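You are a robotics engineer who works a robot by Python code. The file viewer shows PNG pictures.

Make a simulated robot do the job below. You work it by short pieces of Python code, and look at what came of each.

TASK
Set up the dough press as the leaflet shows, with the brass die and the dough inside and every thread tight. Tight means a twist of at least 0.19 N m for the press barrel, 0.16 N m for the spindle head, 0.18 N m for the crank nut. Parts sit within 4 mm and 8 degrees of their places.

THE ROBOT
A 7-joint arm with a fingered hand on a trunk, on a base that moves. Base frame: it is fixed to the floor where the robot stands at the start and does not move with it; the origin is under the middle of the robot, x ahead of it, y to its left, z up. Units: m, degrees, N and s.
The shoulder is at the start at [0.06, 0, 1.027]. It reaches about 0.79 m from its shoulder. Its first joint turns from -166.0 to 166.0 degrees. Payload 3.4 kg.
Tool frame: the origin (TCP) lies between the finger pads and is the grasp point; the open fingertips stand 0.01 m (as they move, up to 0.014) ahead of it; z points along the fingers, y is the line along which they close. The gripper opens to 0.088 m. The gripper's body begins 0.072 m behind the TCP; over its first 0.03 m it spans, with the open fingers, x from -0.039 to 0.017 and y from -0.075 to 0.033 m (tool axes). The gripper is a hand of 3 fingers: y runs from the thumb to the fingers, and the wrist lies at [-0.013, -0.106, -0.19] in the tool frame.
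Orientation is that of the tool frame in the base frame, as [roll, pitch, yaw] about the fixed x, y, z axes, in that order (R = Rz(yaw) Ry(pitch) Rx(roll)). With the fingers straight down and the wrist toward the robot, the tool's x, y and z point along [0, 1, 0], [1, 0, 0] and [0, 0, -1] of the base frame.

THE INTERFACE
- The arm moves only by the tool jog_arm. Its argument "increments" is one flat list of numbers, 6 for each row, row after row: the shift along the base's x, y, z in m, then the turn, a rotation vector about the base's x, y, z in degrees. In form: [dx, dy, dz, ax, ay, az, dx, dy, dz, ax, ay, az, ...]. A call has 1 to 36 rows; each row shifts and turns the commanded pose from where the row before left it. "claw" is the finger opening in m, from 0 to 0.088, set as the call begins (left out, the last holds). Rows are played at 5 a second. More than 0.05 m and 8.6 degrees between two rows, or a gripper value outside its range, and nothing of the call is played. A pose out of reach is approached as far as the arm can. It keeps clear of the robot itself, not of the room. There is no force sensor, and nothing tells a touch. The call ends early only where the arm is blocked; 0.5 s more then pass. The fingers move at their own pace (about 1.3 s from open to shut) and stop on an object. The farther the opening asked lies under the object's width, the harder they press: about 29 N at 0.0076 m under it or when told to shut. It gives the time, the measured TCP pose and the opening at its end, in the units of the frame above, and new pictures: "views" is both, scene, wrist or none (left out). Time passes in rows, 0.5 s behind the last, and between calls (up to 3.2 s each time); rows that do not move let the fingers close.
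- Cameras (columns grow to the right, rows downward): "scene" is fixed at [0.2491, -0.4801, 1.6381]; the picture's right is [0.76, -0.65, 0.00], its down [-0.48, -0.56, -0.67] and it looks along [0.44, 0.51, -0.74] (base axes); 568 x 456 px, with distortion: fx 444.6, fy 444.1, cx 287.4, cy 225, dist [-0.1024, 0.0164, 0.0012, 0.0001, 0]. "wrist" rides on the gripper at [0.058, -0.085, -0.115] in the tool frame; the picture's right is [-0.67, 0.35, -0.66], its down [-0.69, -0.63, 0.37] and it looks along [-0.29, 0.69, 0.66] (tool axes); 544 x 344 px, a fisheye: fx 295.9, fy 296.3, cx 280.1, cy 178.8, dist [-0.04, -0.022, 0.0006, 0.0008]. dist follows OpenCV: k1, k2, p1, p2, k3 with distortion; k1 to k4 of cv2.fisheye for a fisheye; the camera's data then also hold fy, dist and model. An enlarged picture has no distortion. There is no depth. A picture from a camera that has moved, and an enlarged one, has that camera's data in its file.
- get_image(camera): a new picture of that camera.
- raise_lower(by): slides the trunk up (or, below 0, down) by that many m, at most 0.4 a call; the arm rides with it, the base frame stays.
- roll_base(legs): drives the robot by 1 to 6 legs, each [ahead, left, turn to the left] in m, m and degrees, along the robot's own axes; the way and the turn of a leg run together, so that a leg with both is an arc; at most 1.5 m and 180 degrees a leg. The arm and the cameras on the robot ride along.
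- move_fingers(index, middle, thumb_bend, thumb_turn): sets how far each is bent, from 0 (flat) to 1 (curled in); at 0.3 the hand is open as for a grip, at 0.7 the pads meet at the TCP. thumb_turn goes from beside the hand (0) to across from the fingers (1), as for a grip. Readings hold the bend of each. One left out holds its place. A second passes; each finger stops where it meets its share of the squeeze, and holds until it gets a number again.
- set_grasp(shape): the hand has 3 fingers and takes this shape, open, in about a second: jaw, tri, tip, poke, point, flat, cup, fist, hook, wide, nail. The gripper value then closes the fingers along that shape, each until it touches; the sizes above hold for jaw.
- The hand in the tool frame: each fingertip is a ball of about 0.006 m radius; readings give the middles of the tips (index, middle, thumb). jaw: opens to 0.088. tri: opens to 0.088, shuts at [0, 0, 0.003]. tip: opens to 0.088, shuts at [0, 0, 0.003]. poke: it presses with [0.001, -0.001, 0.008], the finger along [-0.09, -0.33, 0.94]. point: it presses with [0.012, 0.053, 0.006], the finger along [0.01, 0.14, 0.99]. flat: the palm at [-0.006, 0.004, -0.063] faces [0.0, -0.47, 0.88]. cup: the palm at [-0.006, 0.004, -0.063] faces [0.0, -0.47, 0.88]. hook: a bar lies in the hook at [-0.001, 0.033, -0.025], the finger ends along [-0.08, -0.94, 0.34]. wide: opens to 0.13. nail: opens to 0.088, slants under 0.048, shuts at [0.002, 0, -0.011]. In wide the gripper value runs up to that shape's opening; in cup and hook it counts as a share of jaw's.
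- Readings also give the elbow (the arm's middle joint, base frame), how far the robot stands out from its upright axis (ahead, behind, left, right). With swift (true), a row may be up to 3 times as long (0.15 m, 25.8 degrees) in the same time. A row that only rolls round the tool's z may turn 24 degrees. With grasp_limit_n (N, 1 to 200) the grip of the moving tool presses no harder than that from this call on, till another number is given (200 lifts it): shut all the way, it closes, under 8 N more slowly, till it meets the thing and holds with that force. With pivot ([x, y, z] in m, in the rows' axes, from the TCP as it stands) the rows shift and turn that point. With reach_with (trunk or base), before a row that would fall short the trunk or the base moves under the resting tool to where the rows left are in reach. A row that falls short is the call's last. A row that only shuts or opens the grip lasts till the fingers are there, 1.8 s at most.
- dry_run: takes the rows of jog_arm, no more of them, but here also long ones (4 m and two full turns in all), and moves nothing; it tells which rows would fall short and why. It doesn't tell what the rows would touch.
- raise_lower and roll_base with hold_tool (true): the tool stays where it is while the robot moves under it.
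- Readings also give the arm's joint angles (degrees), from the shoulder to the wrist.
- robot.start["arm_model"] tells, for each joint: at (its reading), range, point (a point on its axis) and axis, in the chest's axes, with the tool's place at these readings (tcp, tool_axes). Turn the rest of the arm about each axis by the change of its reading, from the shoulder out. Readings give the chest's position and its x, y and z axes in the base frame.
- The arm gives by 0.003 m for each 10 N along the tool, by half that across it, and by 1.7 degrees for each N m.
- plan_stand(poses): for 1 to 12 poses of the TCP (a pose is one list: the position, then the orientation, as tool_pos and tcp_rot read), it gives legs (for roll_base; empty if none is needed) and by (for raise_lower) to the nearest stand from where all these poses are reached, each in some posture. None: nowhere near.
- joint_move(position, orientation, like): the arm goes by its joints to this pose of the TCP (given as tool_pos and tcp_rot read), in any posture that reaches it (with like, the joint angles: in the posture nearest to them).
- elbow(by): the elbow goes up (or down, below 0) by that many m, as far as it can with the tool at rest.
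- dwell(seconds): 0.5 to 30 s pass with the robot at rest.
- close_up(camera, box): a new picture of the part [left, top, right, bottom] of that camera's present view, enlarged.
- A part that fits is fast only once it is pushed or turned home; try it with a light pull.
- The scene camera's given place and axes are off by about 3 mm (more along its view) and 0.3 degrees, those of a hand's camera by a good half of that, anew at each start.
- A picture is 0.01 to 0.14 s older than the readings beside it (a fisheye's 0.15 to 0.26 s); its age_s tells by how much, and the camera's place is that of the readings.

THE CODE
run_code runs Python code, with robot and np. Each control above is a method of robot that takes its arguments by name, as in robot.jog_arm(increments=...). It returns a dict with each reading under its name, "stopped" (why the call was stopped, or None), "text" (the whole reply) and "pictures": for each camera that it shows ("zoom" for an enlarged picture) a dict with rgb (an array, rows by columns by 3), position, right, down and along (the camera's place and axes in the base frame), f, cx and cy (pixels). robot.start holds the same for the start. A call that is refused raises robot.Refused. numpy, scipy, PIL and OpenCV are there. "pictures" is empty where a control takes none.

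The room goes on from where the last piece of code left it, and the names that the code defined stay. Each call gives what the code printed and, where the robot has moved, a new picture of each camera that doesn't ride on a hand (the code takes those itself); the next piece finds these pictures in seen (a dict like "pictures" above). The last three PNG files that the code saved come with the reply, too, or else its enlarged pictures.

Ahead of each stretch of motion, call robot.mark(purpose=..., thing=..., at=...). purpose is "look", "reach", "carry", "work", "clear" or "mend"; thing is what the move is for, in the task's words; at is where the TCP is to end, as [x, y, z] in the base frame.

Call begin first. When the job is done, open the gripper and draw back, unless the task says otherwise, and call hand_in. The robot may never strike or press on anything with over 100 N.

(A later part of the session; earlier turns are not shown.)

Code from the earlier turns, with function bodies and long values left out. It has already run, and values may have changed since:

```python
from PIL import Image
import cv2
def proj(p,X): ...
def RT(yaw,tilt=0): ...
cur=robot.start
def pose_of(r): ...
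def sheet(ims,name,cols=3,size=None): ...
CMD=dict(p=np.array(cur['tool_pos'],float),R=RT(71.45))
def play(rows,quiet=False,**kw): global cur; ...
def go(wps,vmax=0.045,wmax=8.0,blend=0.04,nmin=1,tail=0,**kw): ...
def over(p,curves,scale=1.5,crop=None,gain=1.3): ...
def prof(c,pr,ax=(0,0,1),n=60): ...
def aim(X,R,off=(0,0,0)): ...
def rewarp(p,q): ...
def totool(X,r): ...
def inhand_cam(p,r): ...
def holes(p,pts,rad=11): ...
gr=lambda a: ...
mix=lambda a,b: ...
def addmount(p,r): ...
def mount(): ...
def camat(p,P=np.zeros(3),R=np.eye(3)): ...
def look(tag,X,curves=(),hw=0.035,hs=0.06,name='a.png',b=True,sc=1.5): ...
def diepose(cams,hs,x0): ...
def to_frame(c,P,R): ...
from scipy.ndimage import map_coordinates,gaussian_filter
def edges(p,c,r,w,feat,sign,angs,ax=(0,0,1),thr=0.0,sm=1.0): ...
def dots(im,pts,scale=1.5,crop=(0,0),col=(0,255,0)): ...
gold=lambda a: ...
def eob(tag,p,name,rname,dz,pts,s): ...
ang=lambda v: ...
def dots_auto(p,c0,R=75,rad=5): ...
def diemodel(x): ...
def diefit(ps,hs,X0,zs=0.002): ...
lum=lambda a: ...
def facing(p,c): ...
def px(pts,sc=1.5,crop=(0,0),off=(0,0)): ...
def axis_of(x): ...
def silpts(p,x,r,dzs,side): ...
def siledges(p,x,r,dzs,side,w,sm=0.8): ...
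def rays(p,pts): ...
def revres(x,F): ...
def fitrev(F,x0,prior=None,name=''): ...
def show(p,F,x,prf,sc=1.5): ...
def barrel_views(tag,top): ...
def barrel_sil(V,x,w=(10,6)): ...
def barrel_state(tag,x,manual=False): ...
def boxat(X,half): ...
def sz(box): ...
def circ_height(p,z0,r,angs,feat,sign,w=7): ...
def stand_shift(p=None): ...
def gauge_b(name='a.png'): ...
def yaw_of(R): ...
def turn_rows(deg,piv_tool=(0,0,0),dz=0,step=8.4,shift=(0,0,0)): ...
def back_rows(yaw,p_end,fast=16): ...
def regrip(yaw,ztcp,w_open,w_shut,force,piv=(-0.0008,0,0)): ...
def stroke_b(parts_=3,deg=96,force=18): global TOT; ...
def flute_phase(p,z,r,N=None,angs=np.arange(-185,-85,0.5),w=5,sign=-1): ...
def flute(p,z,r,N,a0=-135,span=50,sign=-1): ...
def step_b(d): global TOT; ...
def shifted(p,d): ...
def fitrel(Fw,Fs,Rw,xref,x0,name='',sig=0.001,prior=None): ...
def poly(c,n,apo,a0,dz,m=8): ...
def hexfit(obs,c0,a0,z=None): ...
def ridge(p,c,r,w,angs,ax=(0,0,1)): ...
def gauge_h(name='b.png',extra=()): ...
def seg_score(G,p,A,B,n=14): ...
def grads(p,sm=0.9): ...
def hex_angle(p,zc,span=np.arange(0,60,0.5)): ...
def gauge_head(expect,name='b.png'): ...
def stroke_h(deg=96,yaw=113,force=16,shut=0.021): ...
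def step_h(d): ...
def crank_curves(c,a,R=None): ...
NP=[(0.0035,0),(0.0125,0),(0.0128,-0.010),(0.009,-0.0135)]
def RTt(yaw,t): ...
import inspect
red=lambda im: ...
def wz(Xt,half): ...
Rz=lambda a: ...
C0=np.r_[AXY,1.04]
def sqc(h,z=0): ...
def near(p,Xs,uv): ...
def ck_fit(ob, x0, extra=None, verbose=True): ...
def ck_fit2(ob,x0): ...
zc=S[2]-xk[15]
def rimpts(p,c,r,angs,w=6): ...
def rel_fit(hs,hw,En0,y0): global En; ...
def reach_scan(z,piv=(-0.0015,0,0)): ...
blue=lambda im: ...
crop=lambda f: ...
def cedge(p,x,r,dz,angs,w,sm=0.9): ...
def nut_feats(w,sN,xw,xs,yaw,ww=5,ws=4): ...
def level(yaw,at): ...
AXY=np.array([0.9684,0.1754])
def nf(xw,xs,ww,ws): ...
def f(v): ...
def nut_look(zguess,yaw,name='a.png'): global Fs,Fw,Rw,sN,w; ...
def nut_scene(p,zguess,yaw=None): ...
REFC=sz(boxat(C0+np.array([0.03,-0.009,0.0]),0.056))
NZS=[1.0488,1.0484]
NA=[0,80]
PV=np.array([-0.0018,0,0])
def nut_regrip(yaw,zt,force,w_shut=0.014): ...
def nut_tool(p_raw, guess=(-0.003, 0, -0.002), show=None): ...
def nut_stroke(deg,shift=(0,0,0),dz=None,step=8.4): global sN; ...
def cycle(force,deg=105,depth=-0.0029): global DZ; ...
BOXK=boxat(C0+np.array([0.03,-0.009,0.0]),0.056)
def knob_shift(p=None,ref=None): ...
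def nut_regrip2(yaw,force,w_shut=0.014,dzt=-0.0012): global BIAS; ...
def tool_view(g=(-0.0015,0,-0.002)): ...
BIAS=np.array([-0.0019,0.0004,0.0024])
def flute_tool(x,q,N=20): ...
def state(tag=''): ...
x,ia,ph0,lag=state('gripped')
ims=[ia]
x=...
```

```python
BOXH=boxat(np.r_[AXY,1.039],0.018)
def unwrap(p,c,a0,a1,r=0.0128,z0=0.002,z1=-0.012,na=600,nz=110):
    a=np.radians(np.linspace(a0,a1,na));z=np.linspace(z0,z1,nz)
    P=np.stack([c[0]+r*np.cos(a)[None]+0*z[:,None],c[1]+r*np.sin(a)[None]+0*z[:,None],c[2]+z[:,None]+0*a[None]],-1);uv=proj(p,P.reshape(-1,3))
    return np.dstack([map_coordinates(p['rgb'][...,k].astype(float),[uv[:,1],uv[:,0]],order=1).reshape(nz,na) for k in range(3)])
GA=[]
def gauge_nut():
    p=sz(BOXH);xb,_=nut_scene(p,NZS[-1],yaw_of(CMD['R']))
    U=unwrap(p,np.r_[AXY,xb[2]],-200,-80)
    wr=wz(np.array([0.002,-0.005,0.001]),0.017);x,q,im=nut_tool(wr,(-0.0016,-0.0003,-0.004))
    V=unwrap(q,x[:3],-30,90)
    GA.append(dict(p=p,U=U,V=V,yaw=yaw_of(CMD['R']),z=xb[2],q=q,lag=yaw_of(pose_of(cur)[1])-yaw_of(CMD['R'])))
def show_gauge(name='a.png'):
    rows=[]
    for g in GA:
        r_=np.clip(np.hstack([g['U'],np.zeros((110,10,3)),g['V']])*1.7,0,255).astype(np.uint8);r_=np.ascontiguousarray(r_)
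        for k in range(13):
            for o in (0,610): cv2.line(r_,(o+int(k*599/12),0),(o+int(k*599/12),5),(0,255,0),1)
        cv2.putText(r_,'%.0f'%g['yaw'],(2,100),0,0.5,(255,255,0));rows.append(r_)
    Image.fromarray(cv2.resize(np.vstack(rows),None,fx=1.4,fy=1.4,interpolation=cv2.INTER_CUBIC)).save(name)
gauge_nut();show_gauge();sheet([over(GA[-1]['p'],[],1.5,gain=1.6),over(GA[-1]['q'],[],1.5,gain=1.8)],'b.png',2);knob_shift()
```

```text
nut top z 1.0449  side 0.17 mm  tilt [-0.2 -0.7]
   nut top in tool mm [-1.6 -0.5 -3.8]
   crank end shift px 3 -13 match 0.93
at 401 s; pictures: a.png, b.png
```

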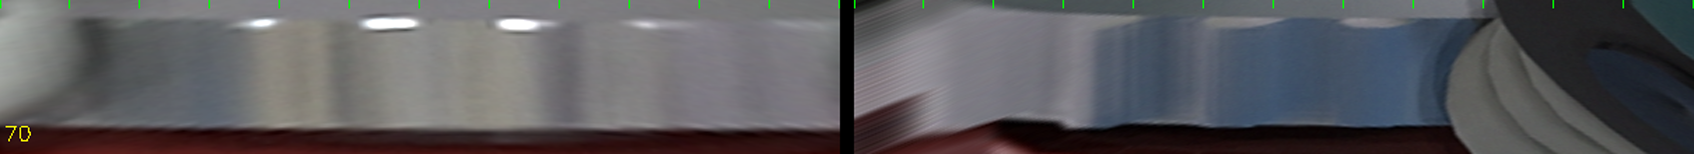

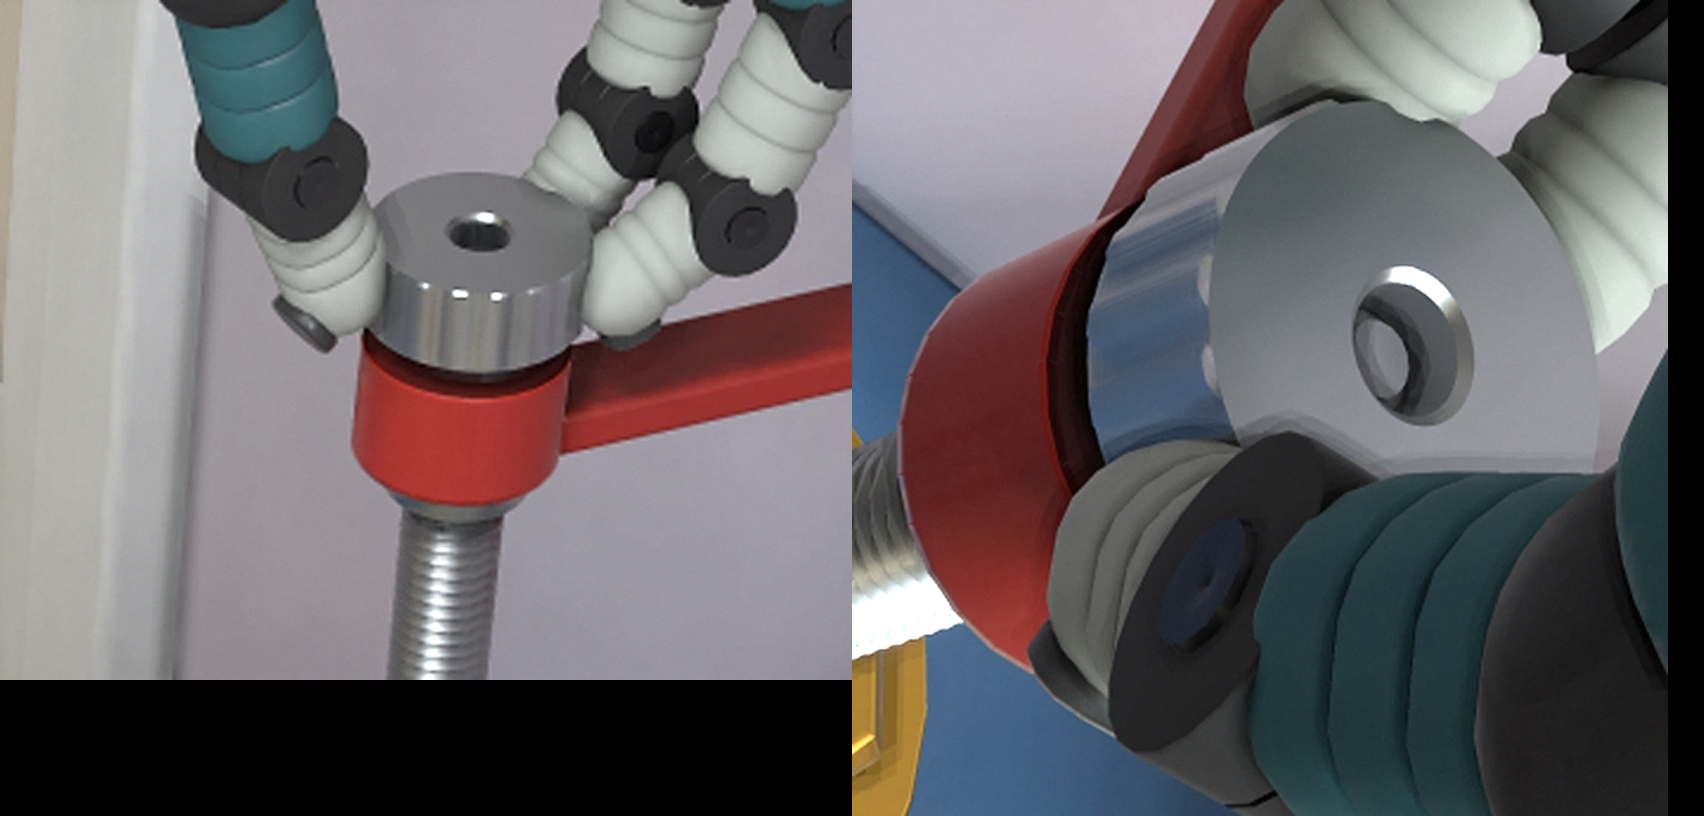

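```python
def piece(deg,step=8.4):
    play(turn_rows(-deg,PV,dz=-0.001*deg/360,shift=np.array([0.0,0.0016,0])*deg/105,step=step),quiet=True);NA[-1]+=deg
    gauge_nut();knob_shift();print('   total',NA[-1],'lag %.2f'%GA[-1]['lag'],cur['fingertips'],cur['joint angles'])
robot.mark(purpose='work',thing='crank nut',at=[0.9684,0.1754,1.043])
piece(25);show_gauge()
```

```text
meas-cmd mm [-1.8  0.1  1.7] deg [-0.07 -0.07  0.1 ] w 0.0187 t 402.2
   nut top z 1.0447  side 0.08 mm  tilt [-0.7 -1.2]
   nut top in tool mm [-1.9 -0.3 -3.4]
   crank end shift px 3 -13 match 0.92
   total 1415 lag 0.10 [[0.0062, 0.0148, 0.0037], [-0.0102, 0.0169, 0.0034], [0.0005, -0.0142, 0.0018]] [-22.2, 48.2, -29.3, 59.0, 2.2, 44.6, 33.1]
at 402 s; pictures: scene, a.png
```

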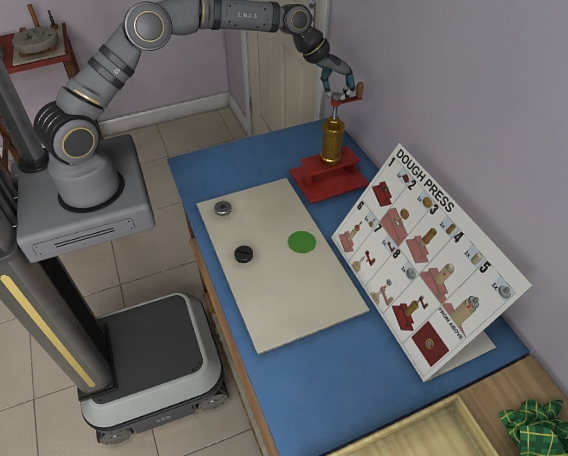

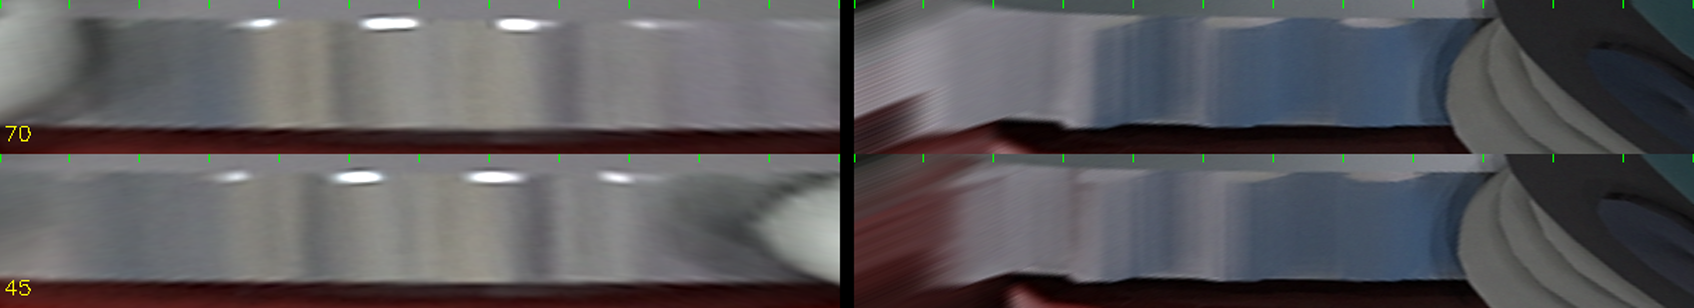

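```python
piece(30);show_gauge()
```

```text
meas-cmd mm [-0.7 -1.2  0.9] deg [-0.17 -0.15  0.2 ] w 0.0182 t 403.8
   nut top z 1.0447  side 0.00 mm  tilt [-0.7 -1. ]
   nut top in tool mm [-1.2 -0.5 -3.5]
   crank end shift px 3 -14 match 0.92
   total 1445 lag 0.20 [[0.0062, 0.0148, 0.0037], [-0.0102, 0.0169, 0.0034], [0.0015, -0.0138, 0.0019]] [-21.7, 64.6, -38.6, 31.3, 1.3, 71.8, 64.6]
at 404 s; pictures: scene, a.png
```

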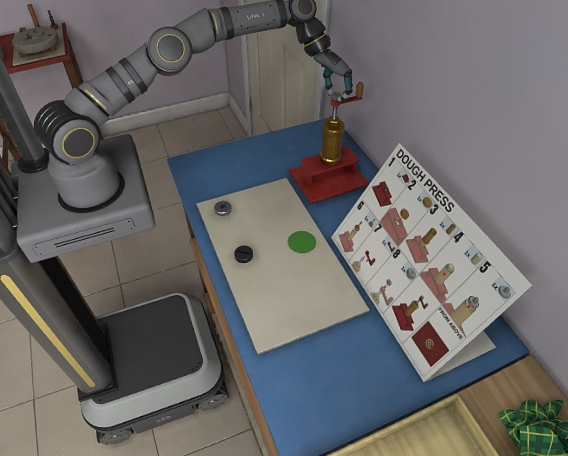

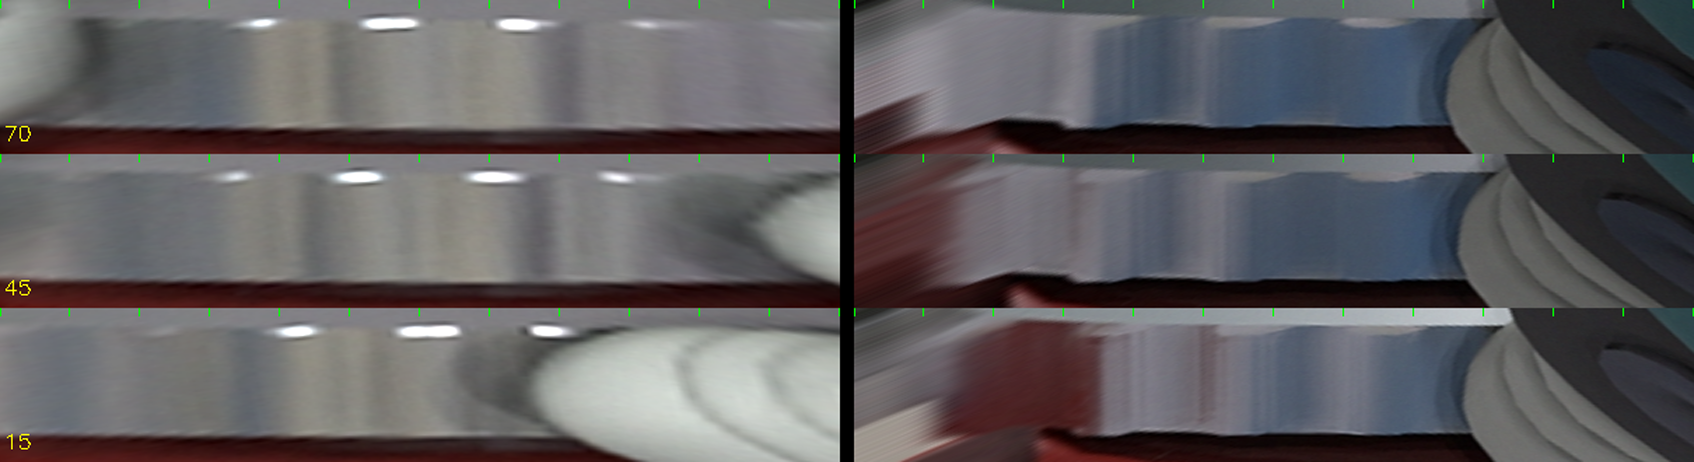

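```python
NZS.append(1.0447)
robot.mark(purpose='work',thing='crank nut',at=[0.9684,0.1754,1.0438])
BIAS[:2]=[-0.002,0.0002]
nut_regrip2(105,29,w_shut=0.012,dzt=-0.0008)
GA.clear();gauge_nut()
piece(25);show_gauge()
```

```text
meas-cmd mm [-2.5 -0.3  2.7] deg [-0.48 -0.13 -0.1 ] w 0.0371 t 406.9
   height error mm 0.1
   meas-cmd mm [-2.9 -0.3  1.6] deg [-0.39 -0.1  -0.2 ] w 0.0183 t 408.1
   nut top z 1.0441  side 0.32 mm  tilt [-0.8  4.5]
   nut top in tool mm [-0.9  0.1 -3.1]
   meas-cmd mm [-2.3 -1.1  2.2] deg [-0.31 -0.05  0.  ] w 0.018 t 409.5
   nut top z 1.0448  side 0.27 mm  tilt [-0.9  0. ]
   nut top in tool mm [-1.  -0.3 -2.6]
   crank end shift px 4 -14 match 0.92
   total 1470 lag 0.00 [[0.0049, 0.0149, 0.0029], [-0.0093, 0.0155, 0.003], [-0.0015, -0.0149, 0.0021]] [-2.2, 43.0, -4.6, 62.3, 13.2, 38.5, -16.5]
at 410 s; pictures: scene, a.png
```

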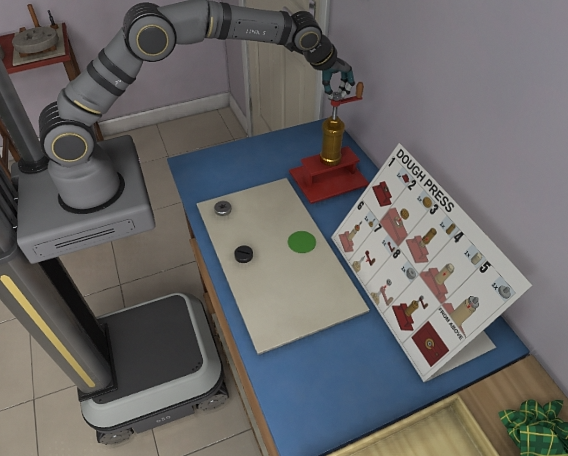

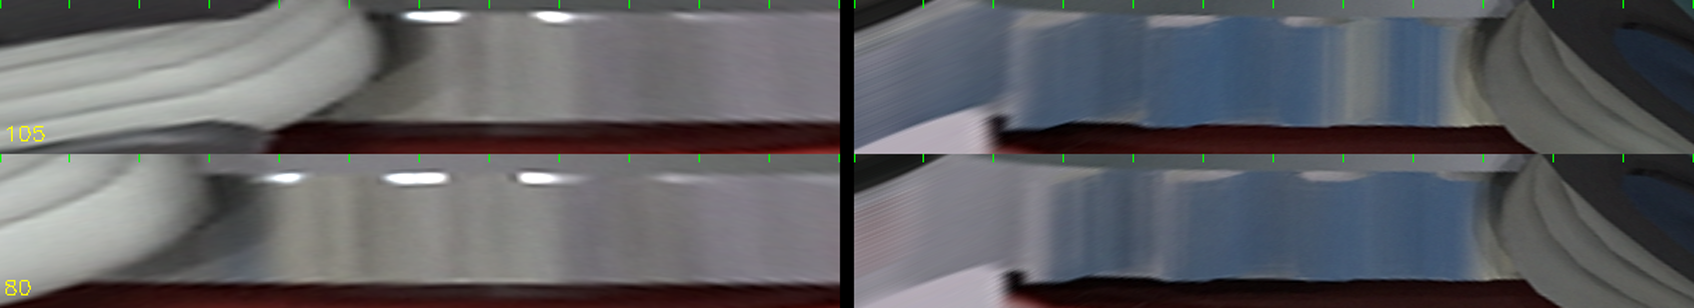

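```python
piece(9,step=4.5);show_gauge()
```

```text
meas-cmd mm [-2.2 -1.   2.1] deg [-0.32  0.   -0.1 ] w 0.018 t 410.6
   nut top z 1.0446  side 0.25 mm  tilt [-0.6 -1.2]
   nut top in tool mm [-1.2 -0.2 -2.5]
   crank end shift px 4 -14 match 0.92
   total 1479 lag -0.10 [[0.0049, 0.0149, 0.0029], [-0.0093, 0.0155, 0.003], [-0.0015, -0.0149, 0.0021]] [-8.2, 42.7, -11.5, 63.5, 9.9, 37.4, -3.1]
at 411 s; pictures: scene, a.png
```

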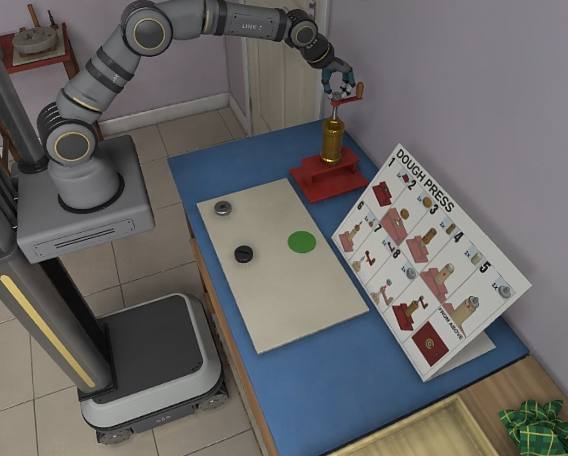

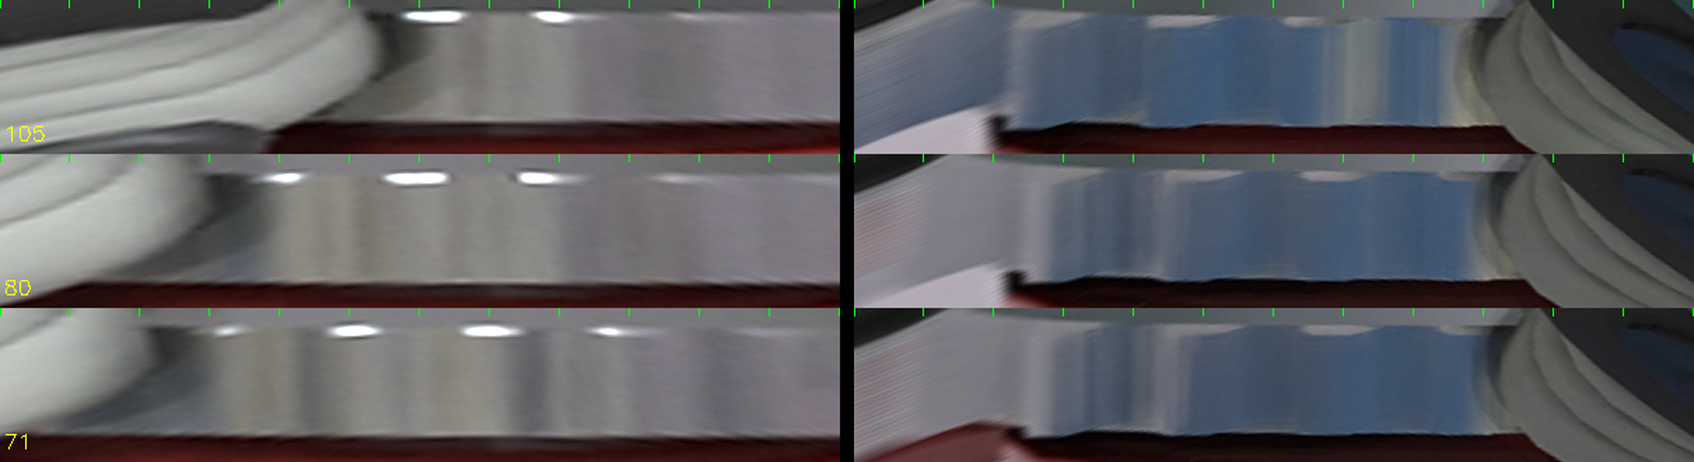

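```python
piece(30);show_gauge();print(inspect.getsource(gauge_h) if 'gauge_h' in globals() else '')
```

```text
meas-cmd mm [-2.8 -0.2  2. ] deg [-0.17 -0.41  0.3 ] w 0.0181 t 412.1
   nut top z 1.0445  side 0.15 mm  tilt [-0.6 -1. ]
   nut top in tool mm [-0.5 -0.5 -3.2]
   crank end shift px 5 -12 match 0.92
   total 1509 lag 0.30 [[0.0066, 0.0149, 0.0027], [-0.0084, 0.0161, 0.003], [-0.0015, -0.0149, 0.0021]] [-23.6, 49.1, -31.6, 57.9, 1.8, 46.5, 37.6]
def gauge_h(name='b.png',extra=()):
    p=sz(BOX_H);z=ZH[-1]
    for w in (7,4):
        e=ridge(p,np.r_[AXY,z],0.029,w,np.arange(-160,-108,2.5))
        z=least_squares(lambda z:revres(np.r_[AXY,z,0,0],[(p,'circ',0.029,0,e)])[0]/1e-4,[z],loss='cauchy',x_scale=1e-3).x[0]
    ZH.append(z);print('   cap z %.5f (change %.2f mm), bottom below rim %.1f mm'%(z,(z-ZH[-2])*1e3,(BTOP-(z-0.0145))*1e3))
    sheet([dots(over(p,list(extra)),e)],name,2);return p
at 412 s; pictures: scene, a.png
```

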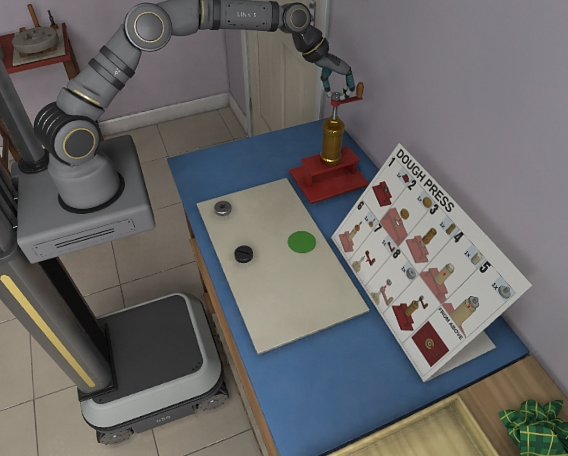

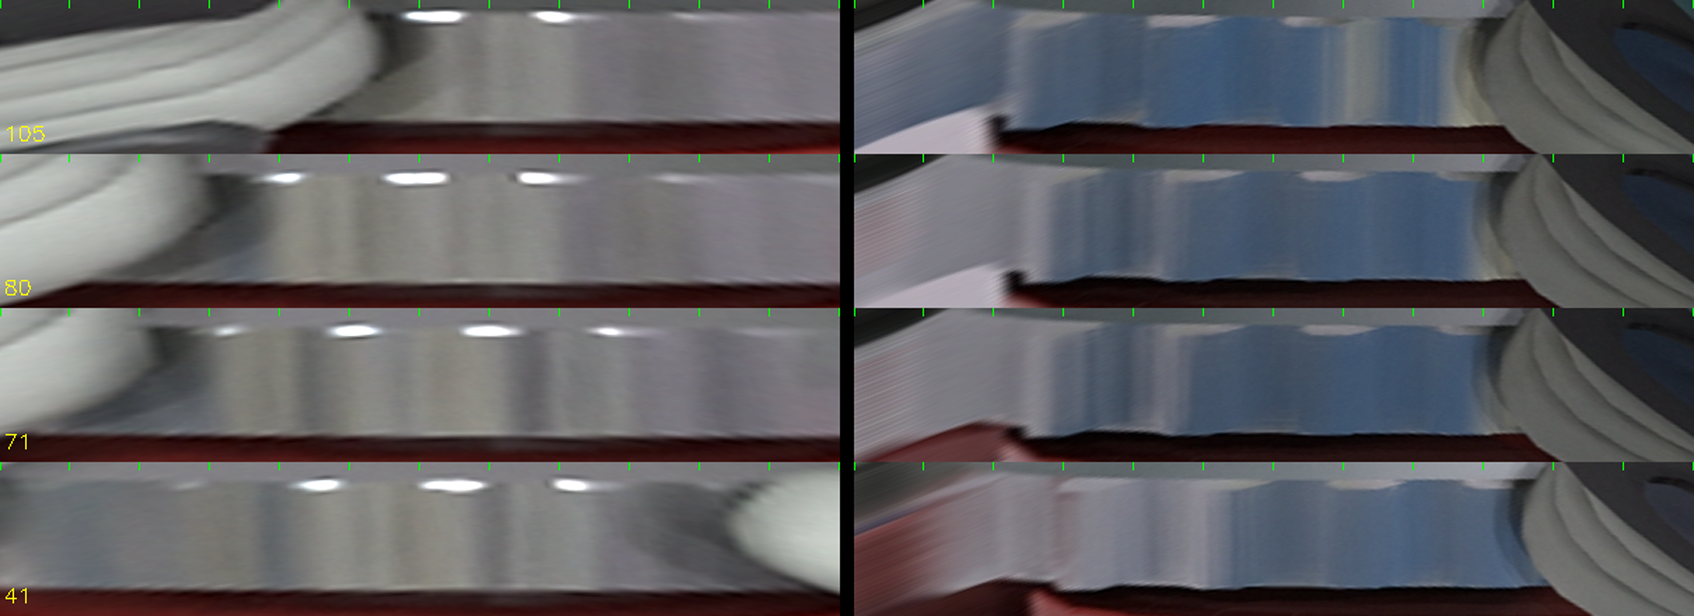

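```python
piece(9,step=3);show_gauge()
```

```text
meas-cmd mm [-1.4 -0.9  0.8] deg [-0.03 -0.14  0.2 ] w 0.018 t 413.1
   nut top z 1.0445  side 0.14 mm  tilt [-0.5 -1. ]
   nut top in tool mm [ 0.7 -3.  -6.4]
   crank end shift px 6 -11 match 0.92
   total 1518 lag 0.20 [[0.0048, 0.0155, 0.0034], [-0.0084, 0.0161, 0.003], [-0.0005, -0.015, 0.0029]] [-24.9, 53.5, -35.1, 51.4, 1.2, 53.8, 47.7]
at 413 s; pictures: scene, a.png
```

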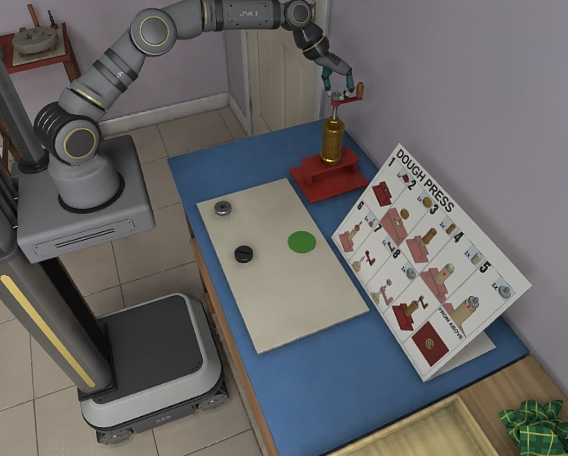

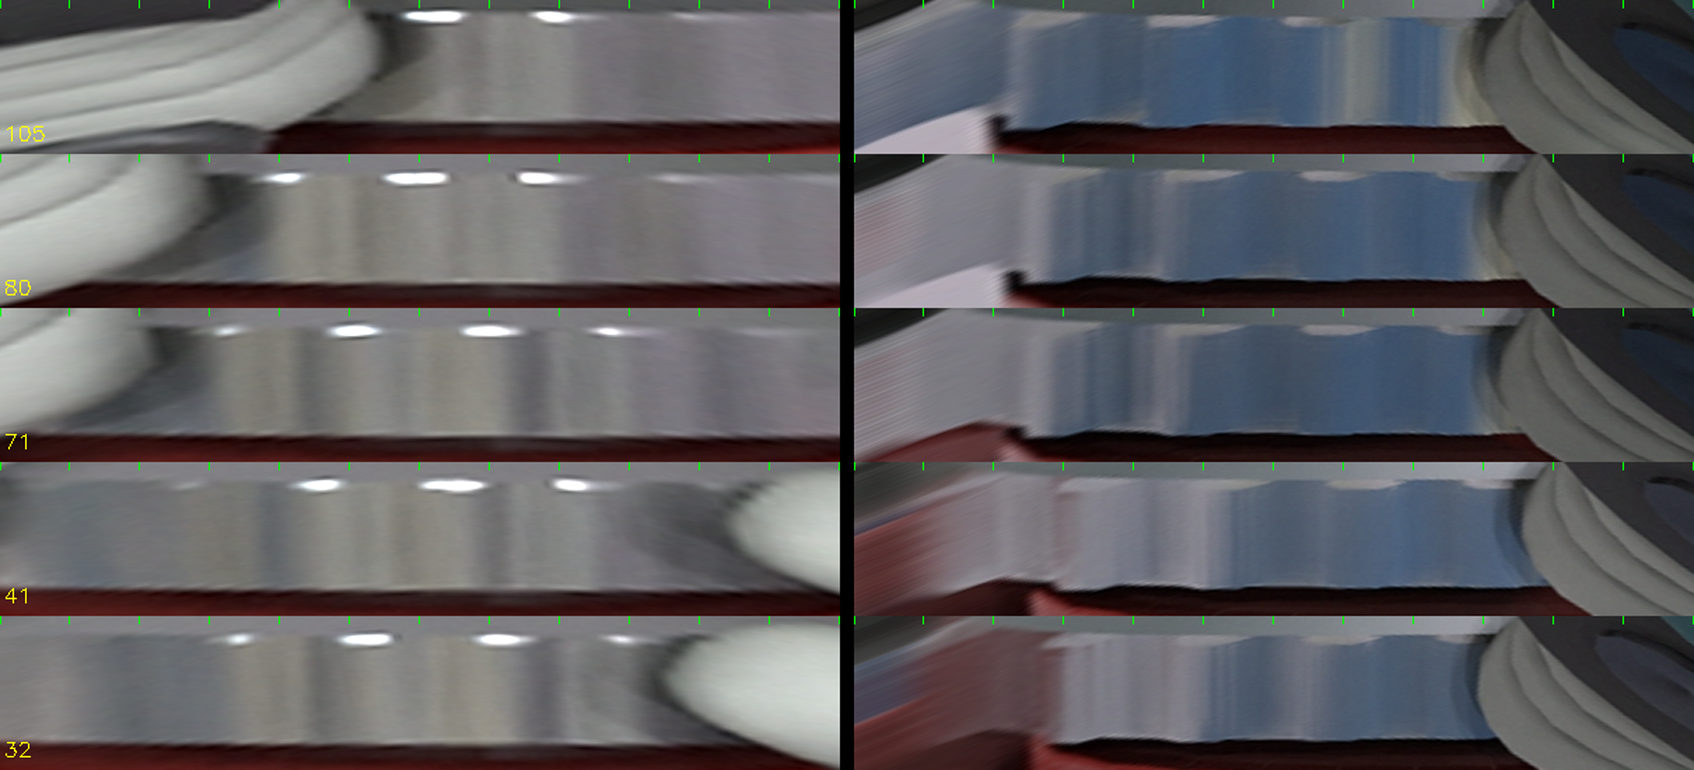

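```python
piece(17,step=4.3);GA[:]=GA[-3:];show_gauge()
sheet([over(GA[-1]['p'],[],1.5,gain=1.6),over(GA[-1]['q'],[],1.5,gain=1.8)],'b.png',2)
```

```text
meas-cmd mm [-0.9 -0.4  3.5] deg [-0.12  0.07  0.4 ] w 0.0173 t 414.7
   nut top z 1.0445  side 0.08 mm  tilt [-0.6 -0.7]
   nut top in tool mm [  2.6  -6.8 -12.1]
   crank end shift px 6 -11 match 0.93
   total 1535 lag 0.40 [[0.005, 0.0149, 0.0026], [-0.0084, 0.0161, 0.003], [0.0002, -0.0147, 0.0021]] [-21.0, 65.1, -38.5, 29.4, 1.6, 73.0, 64.0]
at 415 s; pictures: scene, a.png, b.png
```

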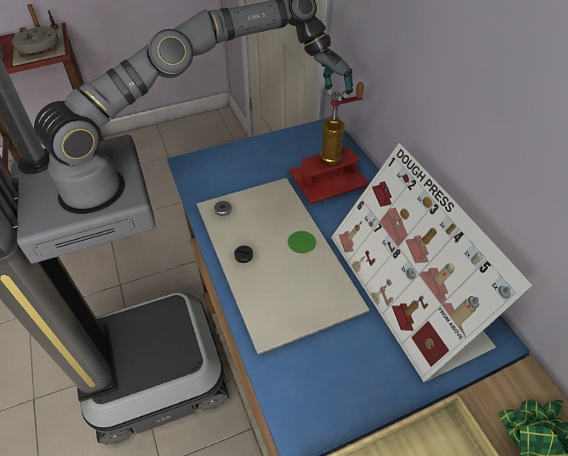

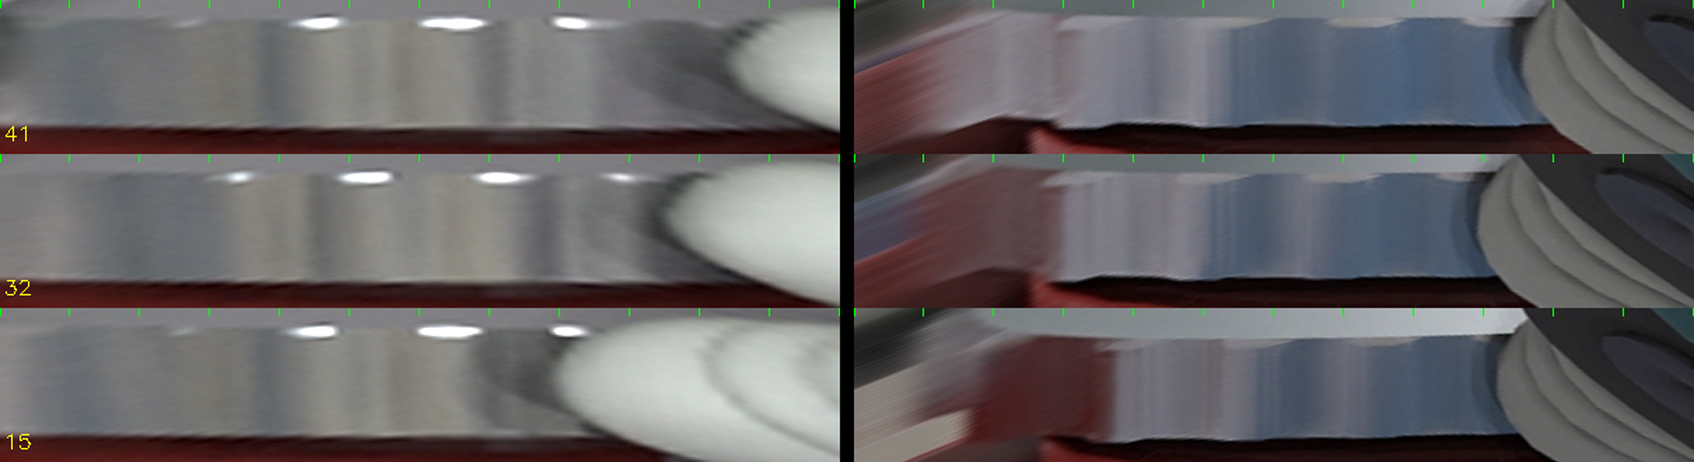

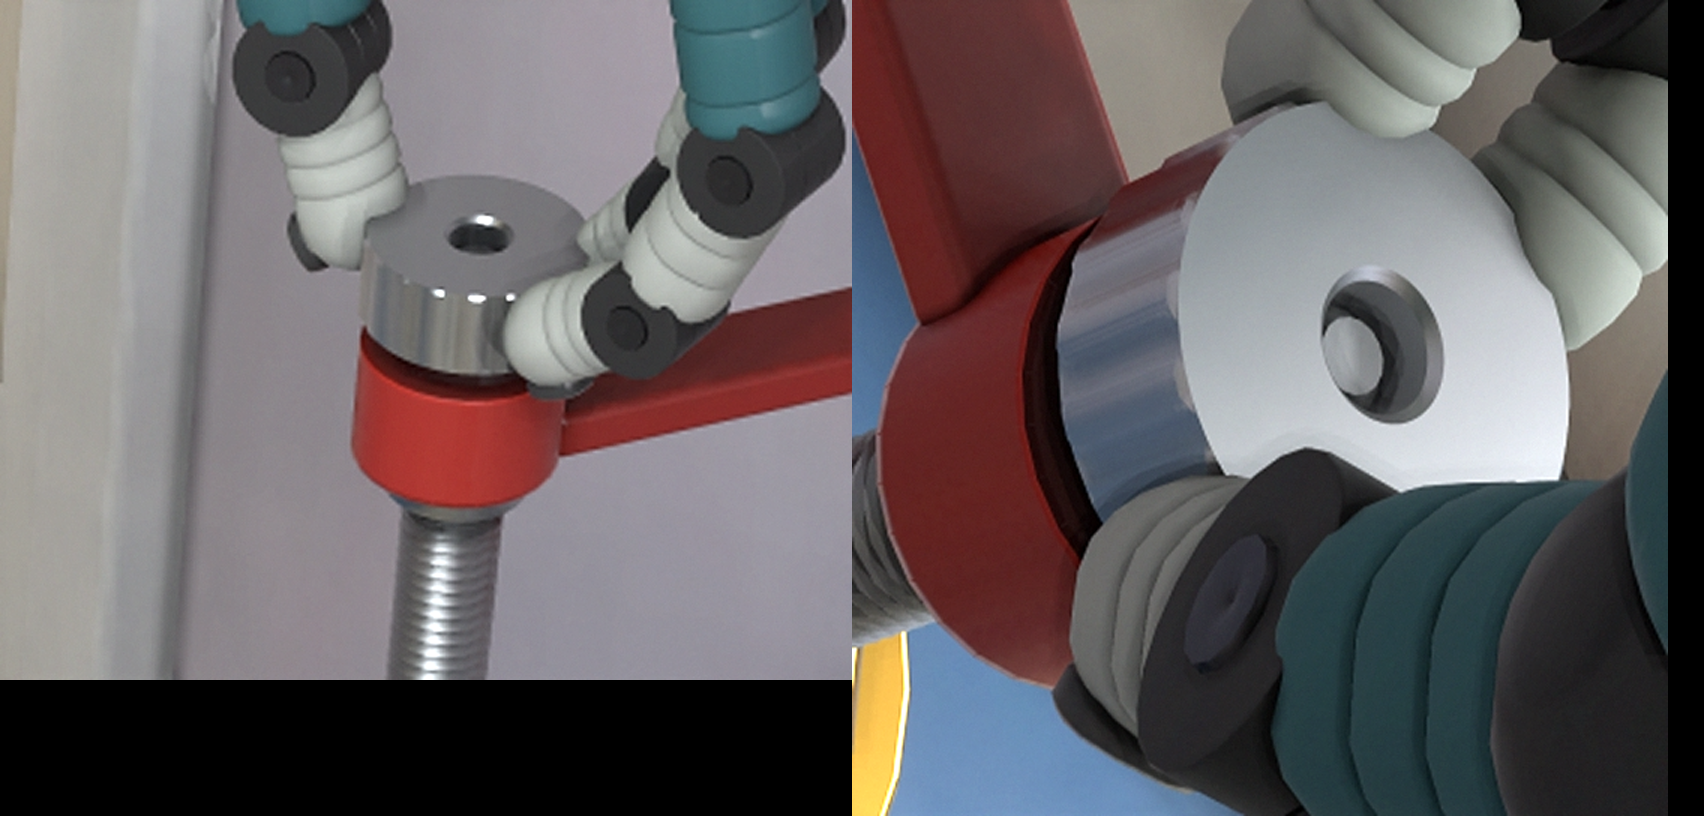

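```python
NZS.append(1.0445)
def gauge_nut():
    p=sz(BOXH);U=unwrap(p,np.r_[AXY,1.0445],-200,-80)
    wr=wz(np.array([-0.002,0,0.003]),0.028);x,q,im=nut_tool(wr,(-0.0012,-0.0003,-0.003))
    V=unwrap(q,x[:3],-30,90)
    GA.append(dict(p=p,U=U,V=V,yaw=yaw_of(CMD['R']),q=q,lag=yaw_of(pose_of(cur)[1])-yaw_of(CMD['R'])))
robot.mark(purpose='work',thing='crank nut',at=[0.9684,0.1754,1.0432])
BIAS[:2]=[-0.0022,-0.0008]
nut_regrip2(88,40,w_shut=0.010,dzt=-0.0014)
GA[:]=GA[-1:];gauge_nut();print('lag',GA[-1]['lag'],cur['fingertips'])
piece(9,step=3);piece(9,step=3);show_gauge()
```

```text
meas-cmd mm [-2.7 -0.6  3.7] deg [-0.21 -0.29  0.1 ] w 0.0377 t 417.6
   height error mm 0.6
   meas-cmd mm [-0.5  5.4  2.5] deg [ 0.09 -0.3   0.5 ] w 0.0139 t 419.0
   nut top in tool mm [-1.9  0.7 -2.3]
lag 0.5000000000000142 [[0.0026, 0.0081, 0.0013], [-0.0082, 0.0148, 0.0041], [0.0019, -0.0081, -0.0003]]
   meas-cmd mm [-0.3  4.8  2.8] deg [ 0.29 -0.06  0.4 ] w 0.012 t 420.5
numpy/_core/fromnumeric.py:3860: RuntimeWarning: Mean of empty slice.
  return _methods._mean(a, axis=axis, dtype=dtype,
numpy/_core/_methods.py:144: RuntimeWarning: invalid value encountered in scalar divide
  ret = ret.dtype.type(ret / rcount)
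   nut top in tool mm [  5.3  -9.6 -16.2]
   crank end shift px 11 -9 match 0.93
   total 1544 lag 0.40 [[0.0035, 0.0059, 0.0016], [-0.0091, 0.0159, 0.0035], [0.0011, -0.0078, 0.0012]] [-2.2, 43.1, -3.9, 62.2, 12.4, 38.6, -14.9]
   meas-cmd mm [0.3 3.6 3.7] deg [-0.04 -0.41  0.4 ] w 0.0121 t 421.7
   nut top in tool mm [  5.   -9.8 -15.8]
   crank end shift px 12 -7 match 0.93
   total 1553 lag 0.40 [[0.0051, 0.0049, 0.001], [-0.0091, 0.0159, 0.0035], [0.0043, -0.0036, -0.0017]] [-8.4, 42.8, -11.1, 63.3, 8.9, 37.1, -1.5]
at 422 s; pictures: scene, a.png
```

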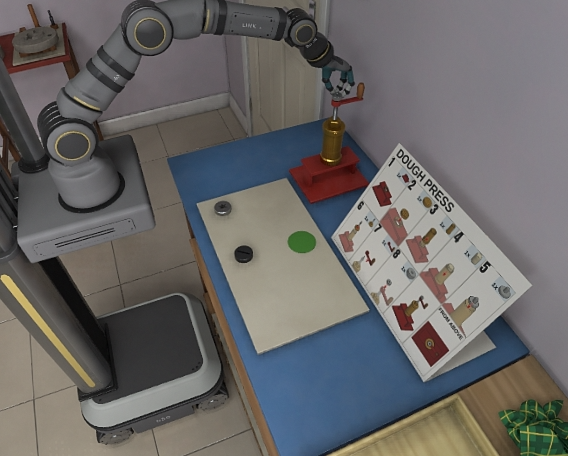

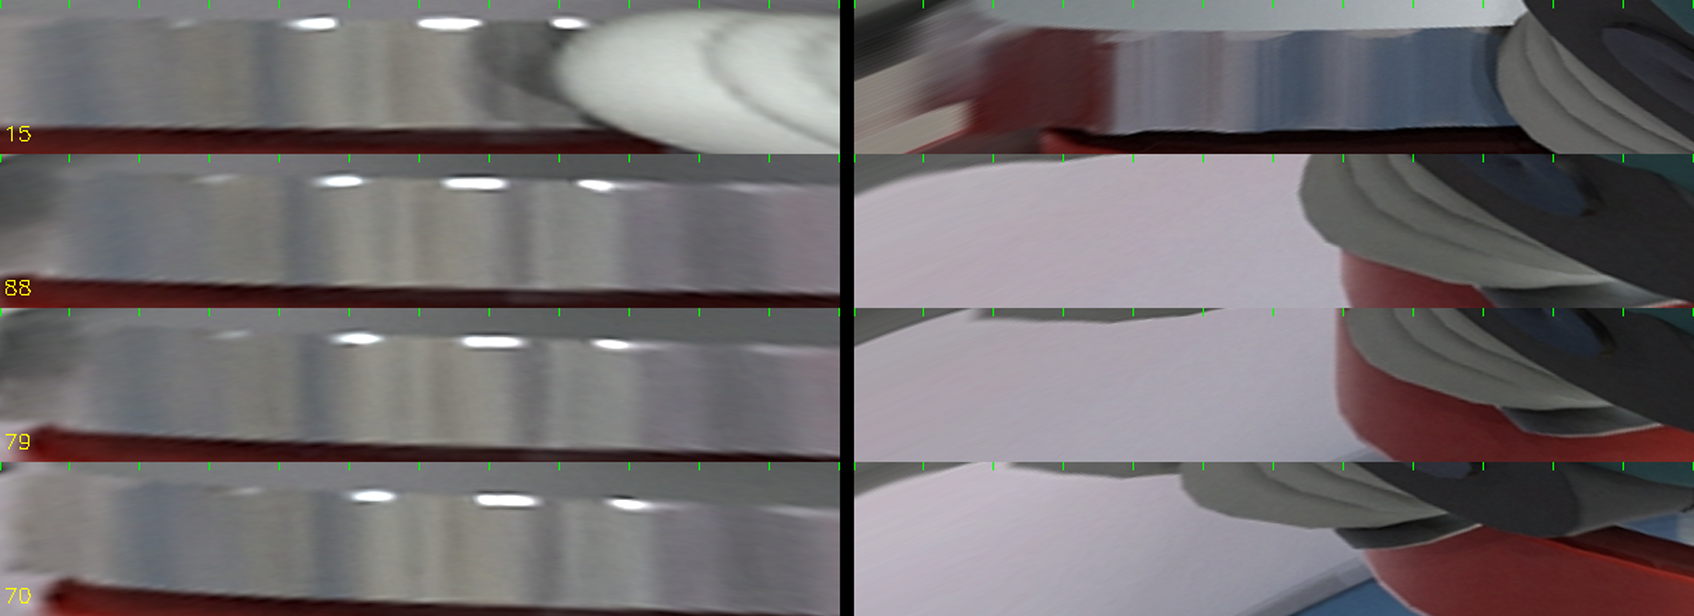

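```python
pS=stand_shift()
sheet([over(GA[-1]['p'],prof(np.r_[AXY,1.0445],NP[1:3],n=30),1.5,gain=1.5),over(GA[-1]['q'],[],1.5,gain=1.6),over(sz(boxat(np.r_[AXY,0.92],0.16)),[],1.5),over(pS,[],1.5)],'a.png',2)
print(cur['text'] if 'text' in cur else '')
```

```text
stand corners mm [[0.56, 0.13], [-0.16, -0.65], [0.04, -0.61]] turn deg -0.31
time: 421.7
tool_pos: [0.9715, 0.1818, 1.0437]
tcp_rot: [179.6, -0.1, 70.4]
width: 0.0121
shape: jaw
bend: [0.71, 0.6, 0.65, 1.0]
fingertips: [[0.0051, 0.0049, 0.001], [-0.0091, 0.0159, 0.0035], [0.0043, -0.0036, -0.0017]]
joint angles: [-8.4, 42.8, -11.1, 63.3, 8.9, 37.1, -1.5]
elbow: [0.5736, 0.3056, 1.2802]
joints allow a turn about the tool's z of: [60.0, -50.0]
trunk travel left (down, up): [-0.588, 0.002]
robot x, y, heading: [0.3233, 0.3696, -18.6]
stands out: [0.724, 0.274, 0.268, 0.276]
chest position: [0.3227, 0.3705, 1.1148]
chest axes: [[0.948, -0.3183, -0.001], [0.3183, 0.948, -0.0022], [0.0017, 0.0018, 1.0]]
at 422 s; pictures: a.png
```

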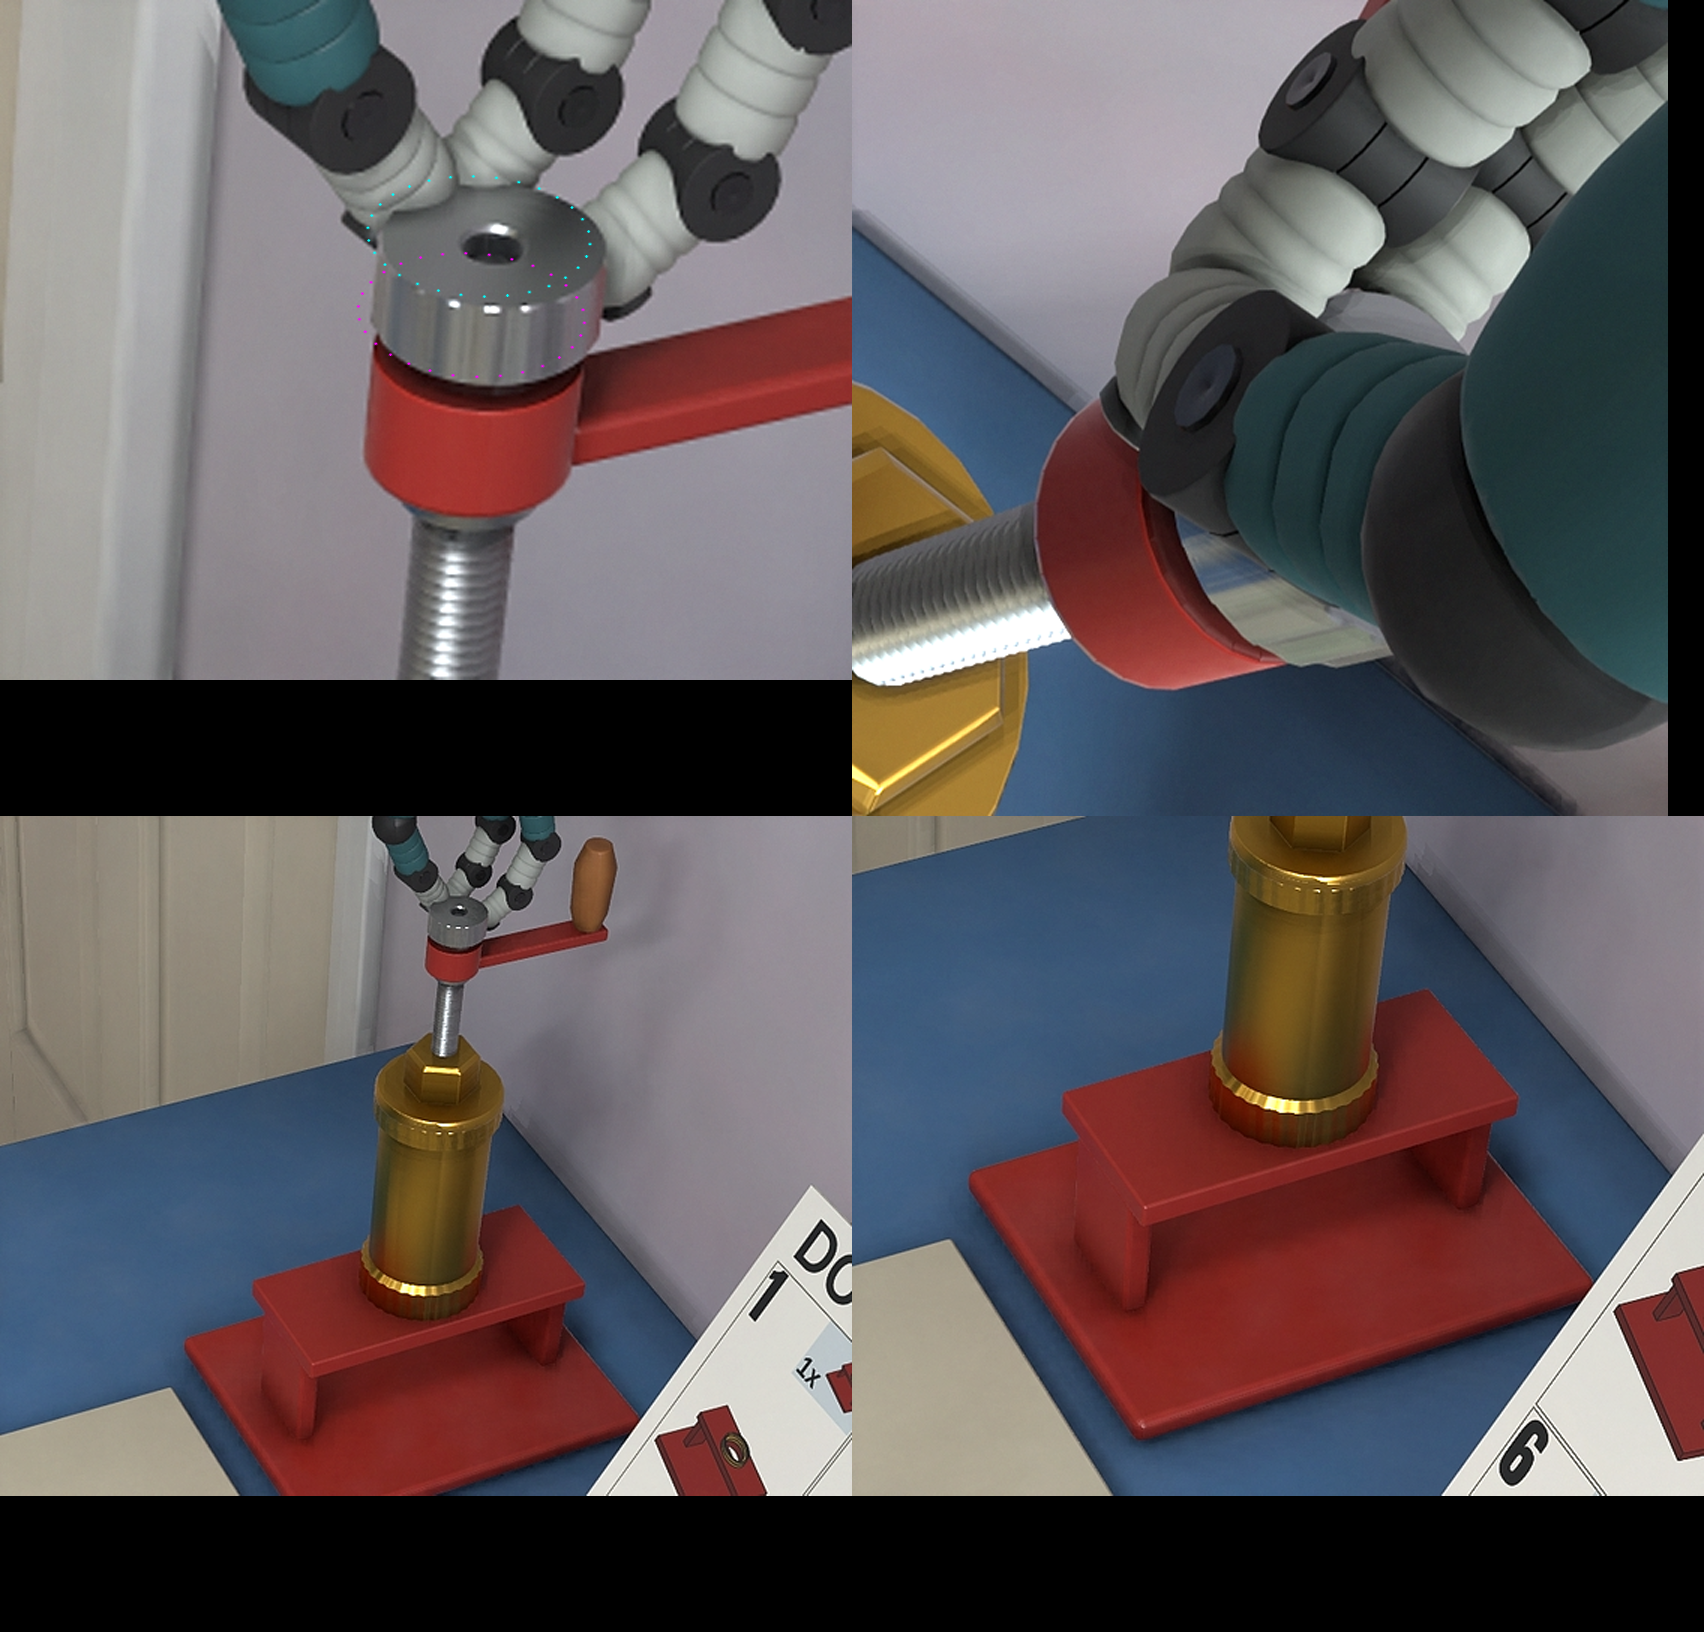

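```python
robot.mark(purpose='mend',thing='crank nut',at=[0.9684,0.1754,1.0435])
d=CMD['R']@np.array([0.006,0,0])
play([[*d,0,0,0],[0]*6],claw=0.04,grasp_limit_n=29,quiet=True)
BIAS=np.array([-0.002,0.0004,0.0032])
p_end=np.r_[AXY,1.0445-0.0012]-RT(100)@PV-BIAS
go([(p_end,RT(100))],wmax=8.4,quiet=True)
pS=stand_shift();knob_shift()
GA[:]=GA[:1];gauge_nut();show_gauge()
sheet([over(GA[-1]['p'],prof(np.r_[AXY,1.0445],NP[1:3],n=30),1.5,gain=1.5),over(GA[-1]['q'],[],1.5,gain=1.6)],'b.png',2)
```

```text
meas-cmd mm [-3.5 -1.9  2.5] deg [-0.22 -0.03  0.  ] w 0.0397 t 422.7
   meas-cmd mm [-2.1 -1.   2.9] deg [-0.31  0.05 -0.1 ] w 0.0397 t 424.4
   stand corners mm [[-0.13, -0.05], [-0.17, -0.1], [-0.13, -0.05]] turn deg -0.0
   crank end shift px 5 -12 match 0.93
   nut top in tool mm [-0.5 -0.3 -3.4]
at 424 s; pictures: scene, a.png, b.png
```

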